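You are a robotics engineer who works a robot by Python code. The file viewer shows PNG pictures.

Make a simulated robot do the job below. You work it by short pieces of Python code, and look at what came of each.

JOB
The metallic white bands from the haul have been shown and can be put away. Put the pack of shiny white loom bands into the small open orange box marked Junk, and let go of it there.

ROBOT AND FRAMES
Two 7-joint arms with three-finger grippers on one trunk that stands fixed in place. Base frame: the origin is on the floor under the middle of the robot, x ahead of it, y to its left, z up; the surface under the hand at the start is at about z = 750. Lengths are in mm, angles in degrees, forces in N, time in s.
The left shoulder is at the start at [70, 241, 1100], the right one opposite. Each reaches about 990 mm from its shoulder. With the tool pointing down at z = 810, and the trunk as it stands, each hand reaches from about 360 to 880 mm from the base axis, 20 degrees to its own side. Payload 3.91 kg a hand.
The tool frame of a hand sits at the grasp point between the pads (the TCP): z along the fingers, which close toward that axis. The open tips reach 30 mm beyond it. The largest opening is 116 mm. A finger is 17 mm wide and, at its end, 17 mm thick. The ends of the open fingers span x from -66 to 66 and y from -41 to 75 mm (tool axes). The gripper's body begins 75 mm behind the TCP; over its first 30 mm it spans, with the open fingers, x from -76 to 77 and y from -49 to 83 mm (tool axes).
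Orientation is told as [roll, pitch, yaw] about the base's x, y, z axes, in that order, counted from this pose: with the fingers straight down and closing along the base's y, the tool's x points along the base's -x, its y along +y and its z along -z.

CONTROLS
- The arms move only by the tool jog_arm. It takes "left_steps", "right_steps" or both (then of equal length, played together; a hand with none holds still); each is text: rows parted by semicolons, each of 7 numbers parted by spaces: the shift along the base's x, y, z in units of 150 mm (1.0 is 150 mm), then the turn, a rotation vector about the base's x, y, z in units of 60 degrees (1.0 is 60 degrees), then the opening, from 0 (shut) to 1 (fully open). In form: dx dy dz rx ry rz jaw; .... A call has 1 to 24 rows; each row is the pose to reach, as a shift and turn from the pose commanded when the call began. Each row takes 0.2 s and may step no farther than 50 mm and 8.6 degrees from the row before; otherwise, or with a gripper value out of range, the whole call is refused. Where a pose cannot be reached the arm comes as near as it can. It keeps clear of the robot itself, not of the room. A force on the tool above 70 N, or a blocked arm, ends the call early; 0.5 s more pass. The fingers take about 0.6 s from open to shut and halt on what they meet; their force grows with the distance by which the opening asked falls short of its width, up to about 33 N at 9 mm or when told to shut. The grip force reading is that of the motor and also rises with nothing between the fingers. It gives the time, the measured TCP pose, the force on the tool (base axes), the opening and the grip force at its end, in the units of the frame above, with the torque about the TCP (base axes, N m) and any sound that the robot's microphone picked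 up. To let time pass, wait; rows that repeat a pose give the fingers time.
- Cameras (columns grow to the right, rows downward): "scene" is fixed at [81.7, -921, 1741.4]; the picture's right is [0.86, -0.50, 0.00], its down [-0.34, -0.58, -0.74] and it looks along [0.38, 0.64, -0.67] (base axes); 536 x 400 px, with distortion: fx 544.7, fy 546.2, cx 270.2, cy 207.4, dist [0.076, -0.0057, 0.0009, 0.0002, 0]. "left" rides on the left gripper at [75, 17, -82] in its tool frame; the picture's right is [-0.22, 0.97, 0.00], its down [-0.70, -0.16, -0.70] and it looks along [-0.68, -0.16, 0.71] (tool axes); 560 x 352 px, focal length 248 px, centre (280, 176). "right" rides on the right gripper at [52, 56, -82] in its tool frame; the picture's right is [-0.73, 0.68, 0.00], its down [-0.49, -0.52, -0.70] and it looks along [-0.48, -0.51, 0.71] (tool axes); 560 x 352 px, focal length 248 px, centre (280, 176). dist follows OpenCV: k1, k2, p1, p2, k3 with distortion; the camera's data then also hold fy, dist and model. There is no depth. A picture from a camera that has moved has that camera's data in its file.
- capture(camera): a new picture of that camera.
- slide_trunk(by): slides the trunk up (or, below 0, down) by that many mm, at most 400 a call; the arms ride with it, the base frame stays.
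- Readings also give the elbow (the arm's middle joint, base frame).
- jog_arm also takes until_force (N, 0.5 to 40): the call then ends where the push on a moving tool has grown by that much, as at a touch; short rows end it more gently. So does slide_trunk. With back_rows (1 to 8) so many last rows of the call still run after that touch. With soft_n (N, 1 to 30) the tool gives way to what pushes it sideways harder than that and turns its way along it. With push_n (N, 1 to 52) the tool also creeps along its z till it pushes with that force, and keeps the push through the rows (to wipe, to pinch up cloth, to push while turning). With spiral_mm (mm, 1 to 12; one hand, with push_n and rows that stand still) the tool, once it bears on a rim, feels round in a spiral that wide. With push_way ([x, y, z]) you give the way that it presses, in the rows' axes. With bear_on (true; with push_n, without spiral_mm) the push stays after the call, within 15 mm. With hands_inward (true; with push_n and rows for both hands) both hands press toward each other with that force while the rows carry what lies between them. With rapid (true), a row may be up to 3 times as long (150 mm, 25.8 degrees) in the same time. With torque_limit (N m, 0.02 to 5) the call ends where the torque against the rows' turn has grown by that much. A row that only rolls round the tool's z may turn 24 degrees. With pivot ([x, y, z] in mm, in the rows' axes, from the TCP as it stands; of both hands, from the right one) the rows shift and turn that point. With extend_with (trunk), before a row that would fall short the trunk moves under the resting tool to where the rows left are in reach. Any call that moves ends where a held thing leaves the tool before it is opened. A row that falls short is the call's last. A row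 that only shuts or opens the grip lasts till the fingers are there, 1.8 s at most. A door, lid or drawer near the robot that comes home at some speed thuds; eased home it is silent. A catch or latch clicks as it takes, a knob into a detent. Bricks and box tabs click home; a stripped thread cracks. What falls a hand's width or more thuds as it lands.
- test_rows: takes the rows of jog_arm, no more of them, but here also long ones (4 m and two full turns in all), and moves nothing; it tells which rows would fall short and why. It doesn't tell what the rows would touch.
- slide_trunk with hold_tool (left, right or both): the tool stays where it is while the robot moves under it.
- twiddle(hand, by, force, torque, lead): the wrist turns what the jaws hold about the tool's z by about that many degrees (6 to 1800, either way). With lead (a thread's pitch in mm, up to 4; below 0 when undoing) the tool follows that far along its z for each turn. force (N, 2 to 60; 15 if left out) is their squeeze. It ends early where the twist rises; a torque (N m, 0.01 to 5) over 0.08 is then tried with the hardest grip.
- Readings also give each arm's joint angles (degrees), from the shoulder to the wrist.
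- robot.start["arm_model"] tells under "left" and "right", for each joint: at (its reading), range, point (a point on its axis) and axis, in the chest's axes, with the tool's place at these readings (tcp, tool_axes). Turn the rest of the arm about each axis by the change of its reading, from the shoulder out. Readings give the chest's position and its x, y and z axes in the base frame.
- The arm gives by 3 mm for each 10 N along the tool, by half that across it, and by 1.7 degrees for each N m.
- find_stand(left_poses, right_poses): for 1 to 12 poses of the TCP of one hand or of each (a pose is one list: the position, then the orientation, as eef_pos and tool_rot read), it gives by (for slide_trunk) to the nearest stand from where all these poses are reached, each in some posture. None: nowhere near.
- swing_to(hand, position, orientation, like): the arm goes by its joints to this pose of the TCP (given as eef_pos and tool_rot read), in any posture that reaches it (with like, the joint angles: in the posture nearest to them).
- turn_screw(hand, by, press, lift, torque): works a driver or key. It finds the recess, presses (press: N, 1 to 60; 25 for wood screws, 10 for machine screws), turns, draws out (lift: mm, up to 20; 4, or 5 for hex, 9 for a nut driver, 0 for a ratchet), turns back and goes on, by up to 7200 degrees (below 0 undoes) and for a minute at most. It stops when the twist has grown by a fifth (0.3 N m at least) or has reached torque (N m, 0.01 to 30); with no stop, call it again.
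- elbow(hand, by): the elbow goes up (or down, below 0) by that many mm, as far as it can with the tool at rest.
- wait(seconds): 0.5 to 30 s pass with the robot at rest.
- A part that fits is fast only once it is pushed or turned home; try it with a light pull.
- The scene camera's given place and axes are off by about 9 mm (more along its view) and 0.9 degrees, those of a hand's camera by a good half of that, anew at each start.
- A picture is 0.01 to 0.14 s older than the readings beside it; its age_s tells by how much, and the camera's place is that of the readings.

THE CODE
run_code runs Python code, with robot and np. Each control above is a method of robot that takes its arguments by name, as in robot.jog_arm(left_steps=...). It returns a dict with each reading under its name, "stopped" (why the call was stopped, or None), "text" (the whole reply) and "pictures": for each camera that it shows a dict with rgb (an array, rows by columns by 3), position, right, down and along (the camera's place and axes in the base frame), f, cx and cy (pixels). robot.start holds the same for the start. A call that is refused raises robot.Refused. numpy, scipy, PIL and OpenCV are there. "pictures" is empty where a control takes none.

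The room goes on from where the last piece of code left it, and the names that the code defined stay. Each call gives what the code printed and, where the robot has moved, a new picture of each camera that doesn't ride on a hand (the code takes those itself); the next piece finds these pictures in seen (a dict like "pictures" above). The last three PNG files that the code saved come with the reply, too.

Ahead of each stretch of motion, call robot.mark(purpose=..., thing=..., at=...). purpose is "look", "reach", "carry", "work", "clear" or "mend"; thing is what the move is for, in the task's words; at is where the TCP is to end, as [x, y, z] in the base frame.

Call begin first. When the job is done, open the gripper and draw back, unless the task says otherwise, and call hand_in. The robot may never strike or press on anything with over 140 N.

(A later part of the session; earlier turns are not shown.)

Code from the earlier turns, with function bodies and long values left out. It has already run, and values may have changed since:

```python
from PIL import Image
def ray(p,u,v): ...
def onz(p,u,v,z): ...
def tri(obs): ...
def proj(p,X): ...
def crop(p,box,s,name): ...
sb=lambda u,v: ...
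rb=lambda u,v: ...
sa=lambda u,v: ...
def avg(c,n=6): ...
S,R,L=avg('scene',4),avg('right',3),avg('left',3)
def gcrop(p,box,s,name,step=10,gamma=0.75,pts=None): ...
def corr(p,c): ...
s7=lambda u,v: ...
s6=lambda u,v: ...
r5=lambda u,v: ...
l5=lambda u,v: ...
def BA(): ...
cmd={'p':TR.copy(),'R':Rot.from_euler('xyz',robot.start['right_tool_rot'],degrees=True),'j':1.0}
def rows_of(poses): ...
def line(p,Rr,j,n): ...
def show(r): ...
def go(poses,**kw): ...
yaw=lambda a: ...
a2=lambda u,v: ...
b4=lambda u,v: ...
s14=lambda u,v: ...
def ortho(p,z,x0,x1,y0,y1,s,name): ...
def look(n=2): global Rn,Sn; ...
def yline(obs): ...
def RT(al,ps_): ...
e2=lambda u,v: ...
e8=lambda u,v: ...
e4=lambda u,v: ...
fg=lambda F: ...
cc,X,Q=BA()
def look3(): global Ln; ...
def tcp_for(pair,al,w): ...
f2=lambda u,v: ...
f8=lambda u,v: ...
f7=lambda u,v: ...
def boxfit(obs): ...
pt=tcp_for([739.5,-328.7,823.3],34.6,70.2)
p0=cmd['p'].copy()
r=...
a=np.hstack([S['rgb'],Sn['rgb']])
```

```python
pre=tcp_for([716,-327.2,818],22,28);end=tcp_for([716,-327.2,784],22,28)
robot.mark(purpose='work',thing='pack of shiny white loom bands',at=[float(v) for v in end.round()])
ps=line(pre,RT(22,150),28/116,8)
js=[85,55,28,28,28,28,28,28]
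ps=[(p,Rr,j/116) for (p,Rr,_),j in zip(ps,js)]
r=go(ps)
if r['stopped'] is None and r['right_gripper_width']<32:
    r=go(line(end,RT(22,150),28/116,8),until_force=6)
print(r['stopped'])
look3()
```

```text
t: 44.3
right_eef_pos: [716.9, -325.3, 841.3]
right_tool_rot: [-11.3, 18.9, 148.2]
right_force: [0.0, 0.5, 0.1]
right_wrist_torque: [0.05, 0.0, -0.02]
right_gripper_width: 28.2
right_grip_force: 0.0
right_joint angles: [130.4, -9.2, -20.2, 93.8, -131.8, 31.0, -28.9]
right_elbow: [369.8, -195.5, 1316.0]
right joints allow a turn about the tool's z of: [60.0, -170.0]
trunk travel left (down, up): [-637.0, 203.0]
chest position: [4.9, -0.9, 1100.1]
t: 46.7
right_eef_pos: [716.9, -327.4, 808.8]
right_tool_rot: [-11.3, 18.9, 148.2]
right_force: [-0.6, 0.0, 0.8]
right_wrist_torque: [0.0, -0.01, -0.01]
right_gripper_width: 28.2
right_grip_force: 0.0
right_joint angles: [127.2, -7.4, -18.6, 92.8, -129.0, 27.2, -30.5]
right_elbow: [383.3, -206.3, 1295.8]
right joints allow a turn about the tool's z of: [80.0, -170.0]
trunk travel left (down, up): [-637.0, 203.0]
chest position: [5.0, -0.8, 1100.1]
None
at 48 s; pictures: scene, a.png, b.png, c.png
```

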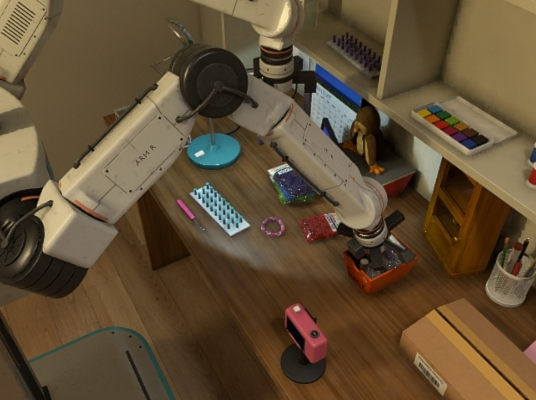

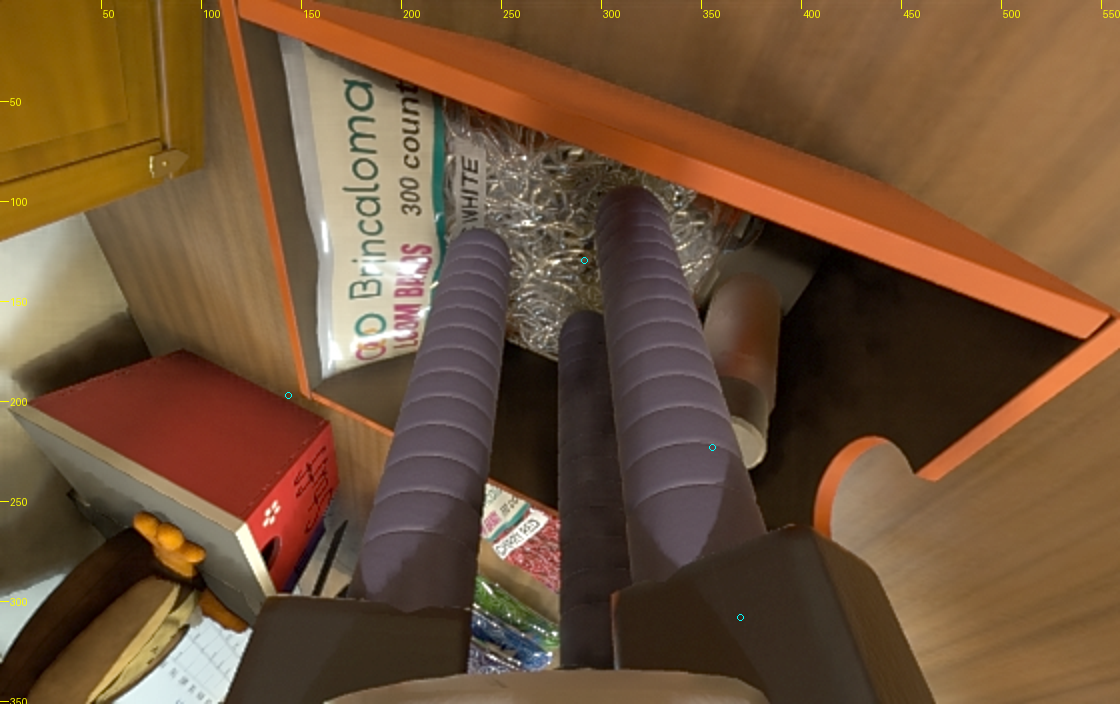

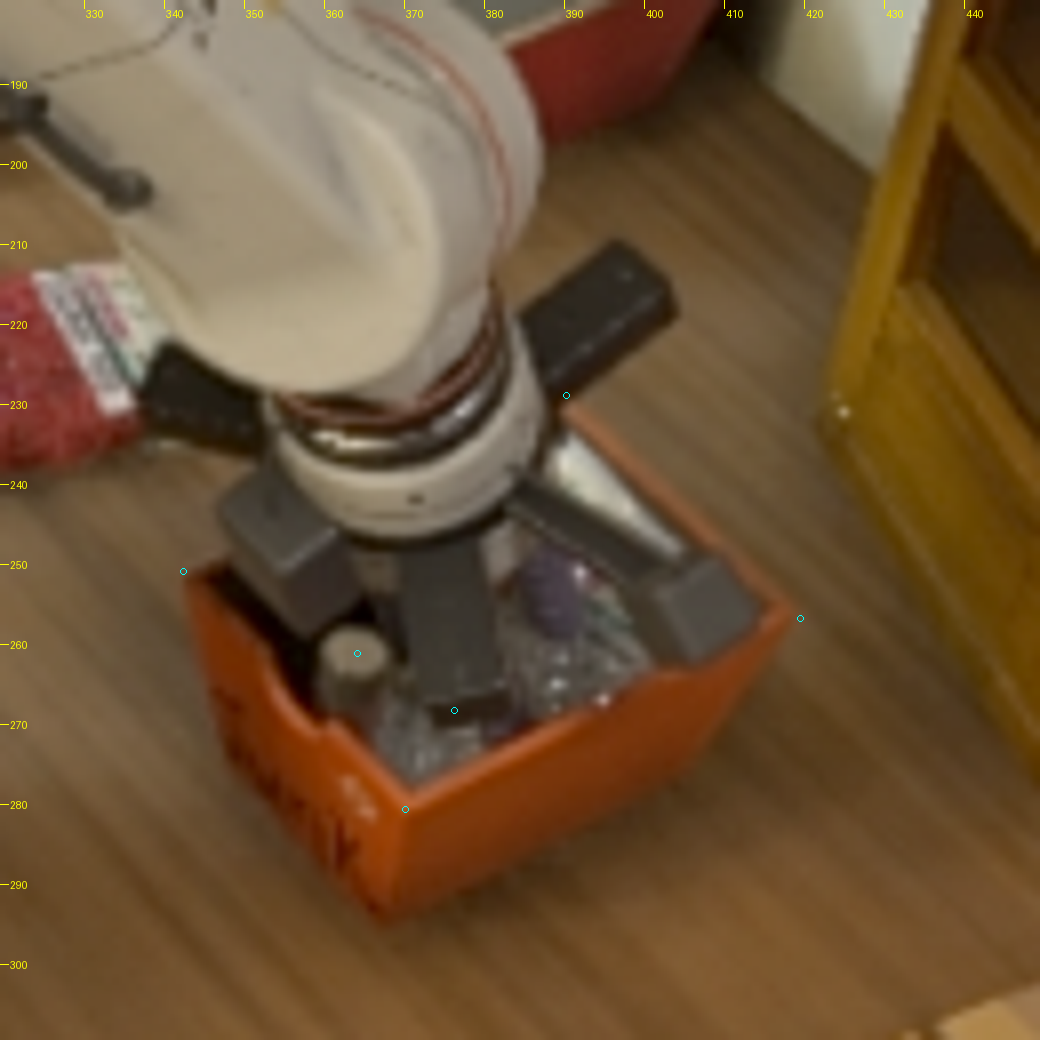

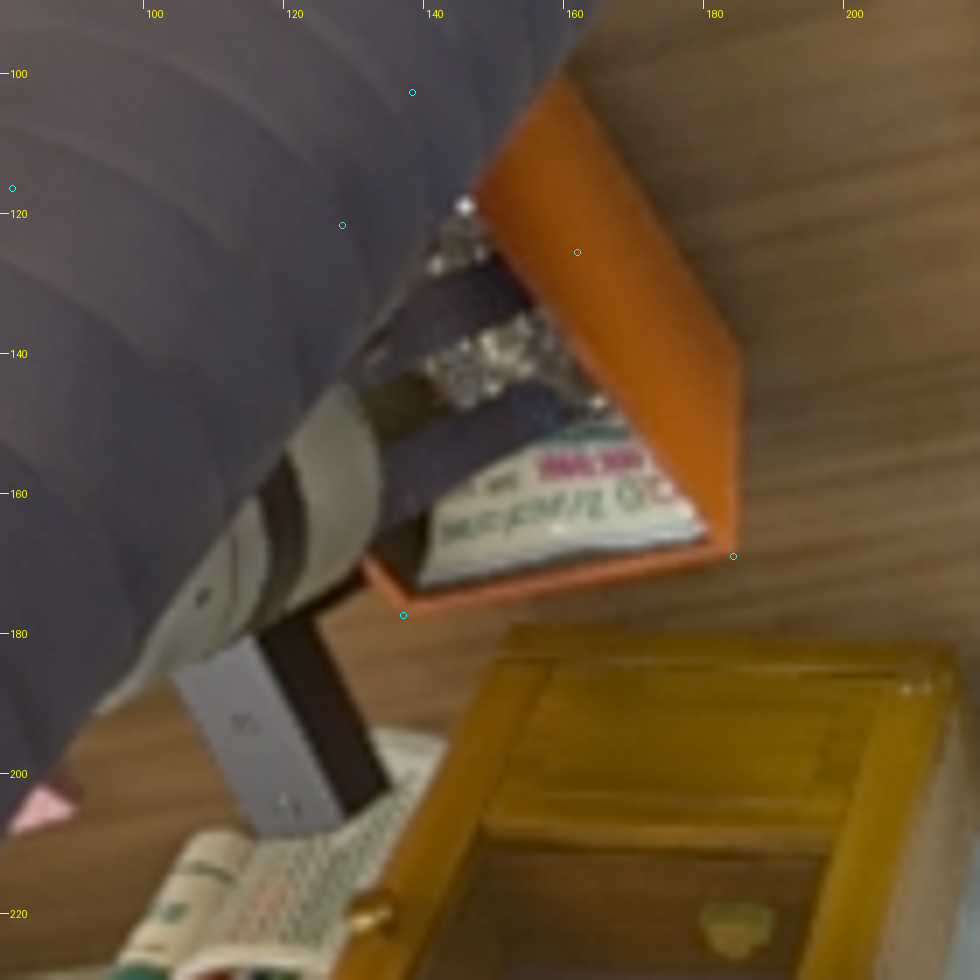

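```python
p0=cmd['p'].copy()
offs=[(0,5,28),(0,18,28),(0,40,28),(-4,66,28),(-13,93,45),(-26,118,72),(-39,138,98),(-48,151,116),(-52,156,116)]
ps=[(p0+[dx,0,dz],cmd['R'],j/116) for dx,dz,j in offs]
robot.mark(purpose='clear',thing='pack of shiny white loom bands',at=[float(v) for v in ps[-1][0].round()])
r=go(ps)
look3()
```

```text
t: 50.2
right_eef_pos: [667.4, -327.1, 962.7]
right_tool_rot: [-11.6, 18.8, 148.0]
right_force: [0.2, -1.0, -0.7]
right_wrist_torque: [-0.02, 0.0, 0.01]
right_gripper_width: 115.6
right_grip_force: 0.0
right_joint angles: [146.8, -14.7, -23.8, 103.9, -139.1, 42.2, -29.0]
right_elbow: [293.5, -161.2, 1385.1]
right joints allow a turn about the tool's z of: [0.0, -160.0]
trunk travel left (down, up): [-637.0, 203.0]
chest position: [5.0, 0.3, 1099.5]
at 50 s; pictures: scene, a.png, b.png, c.png
```

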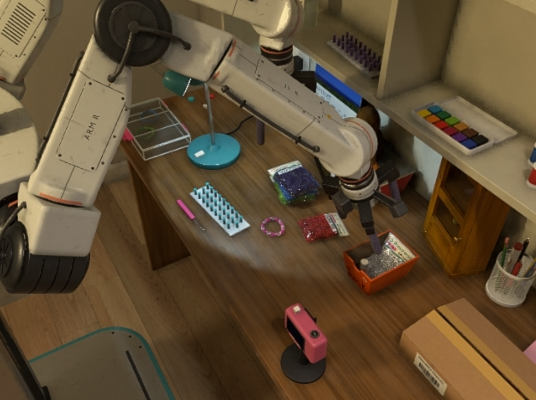

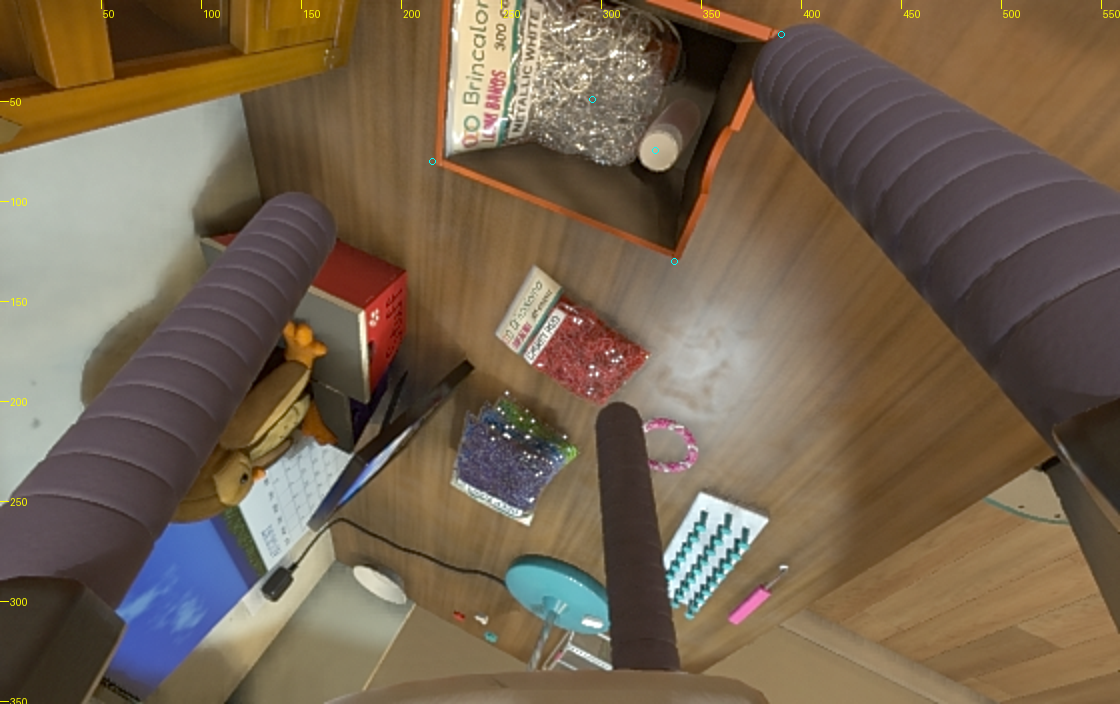

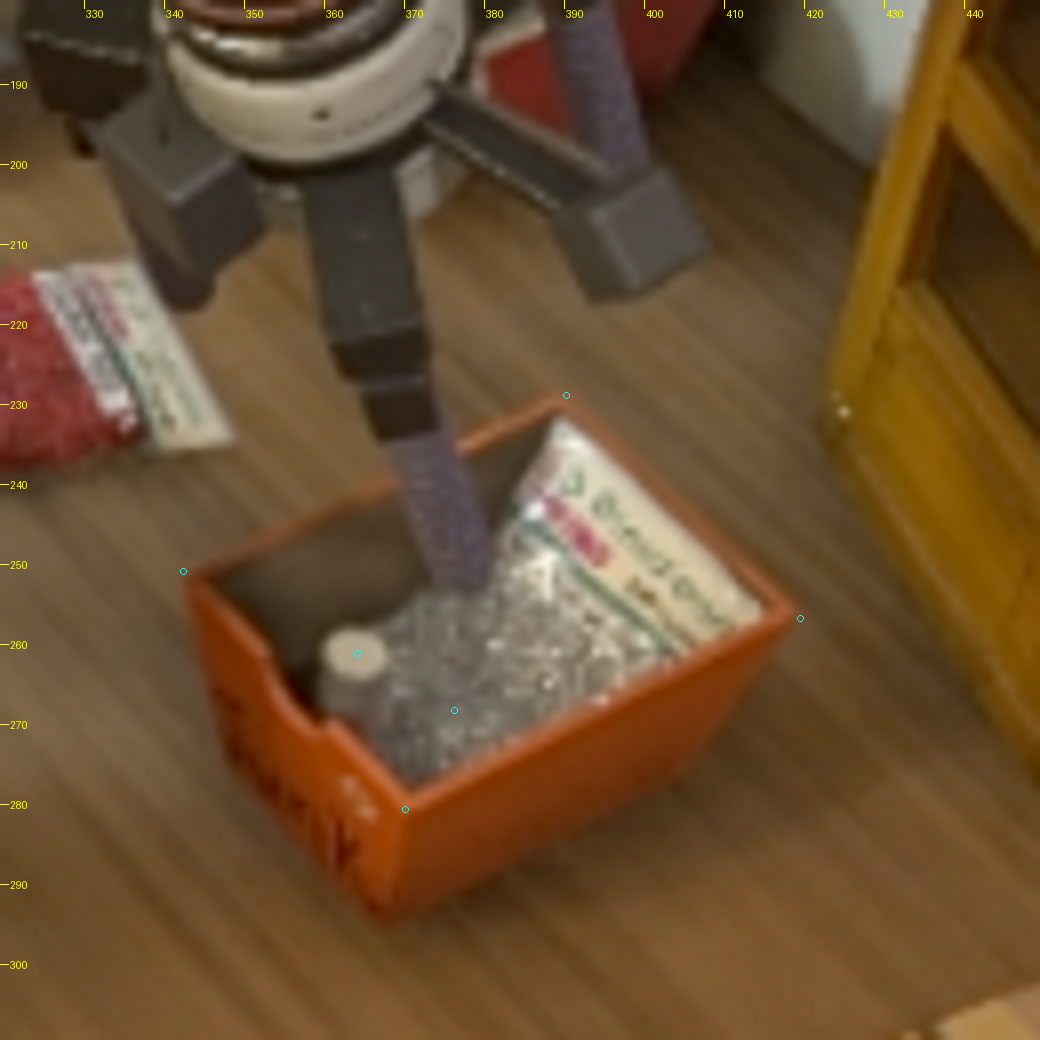

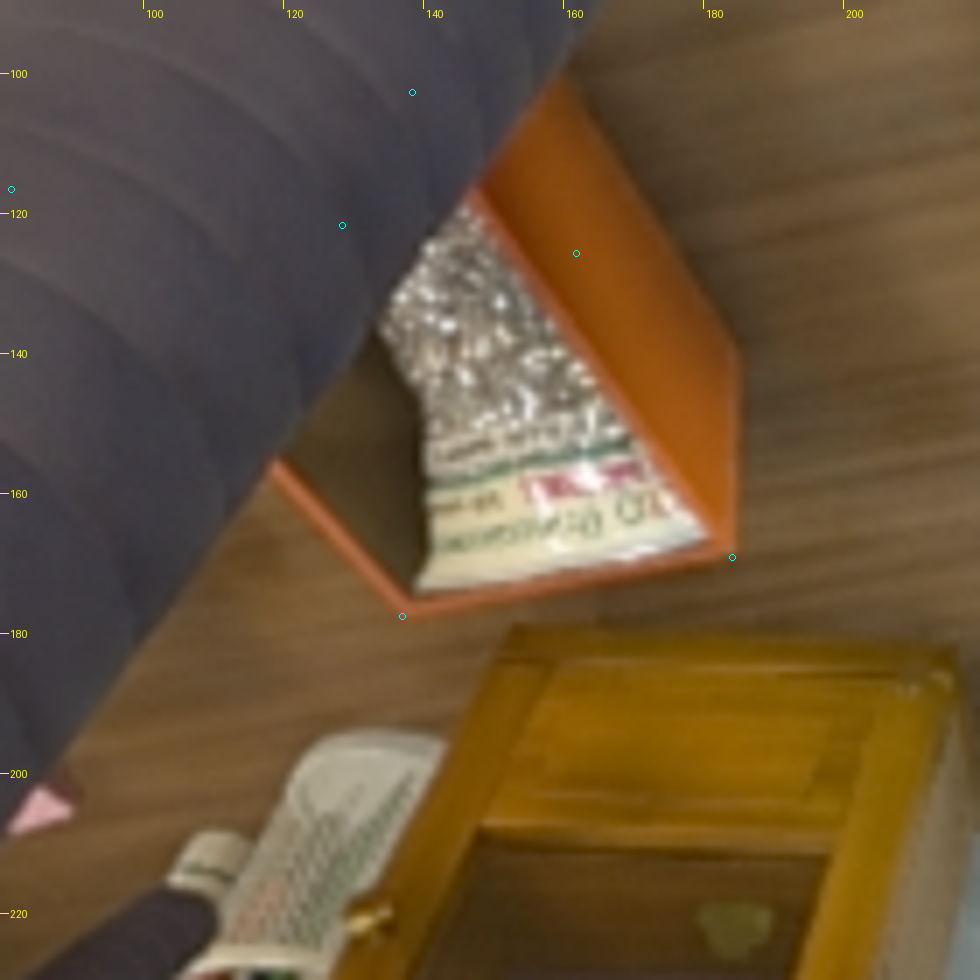

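Request:
hand_in()

```text
Handed in.
```

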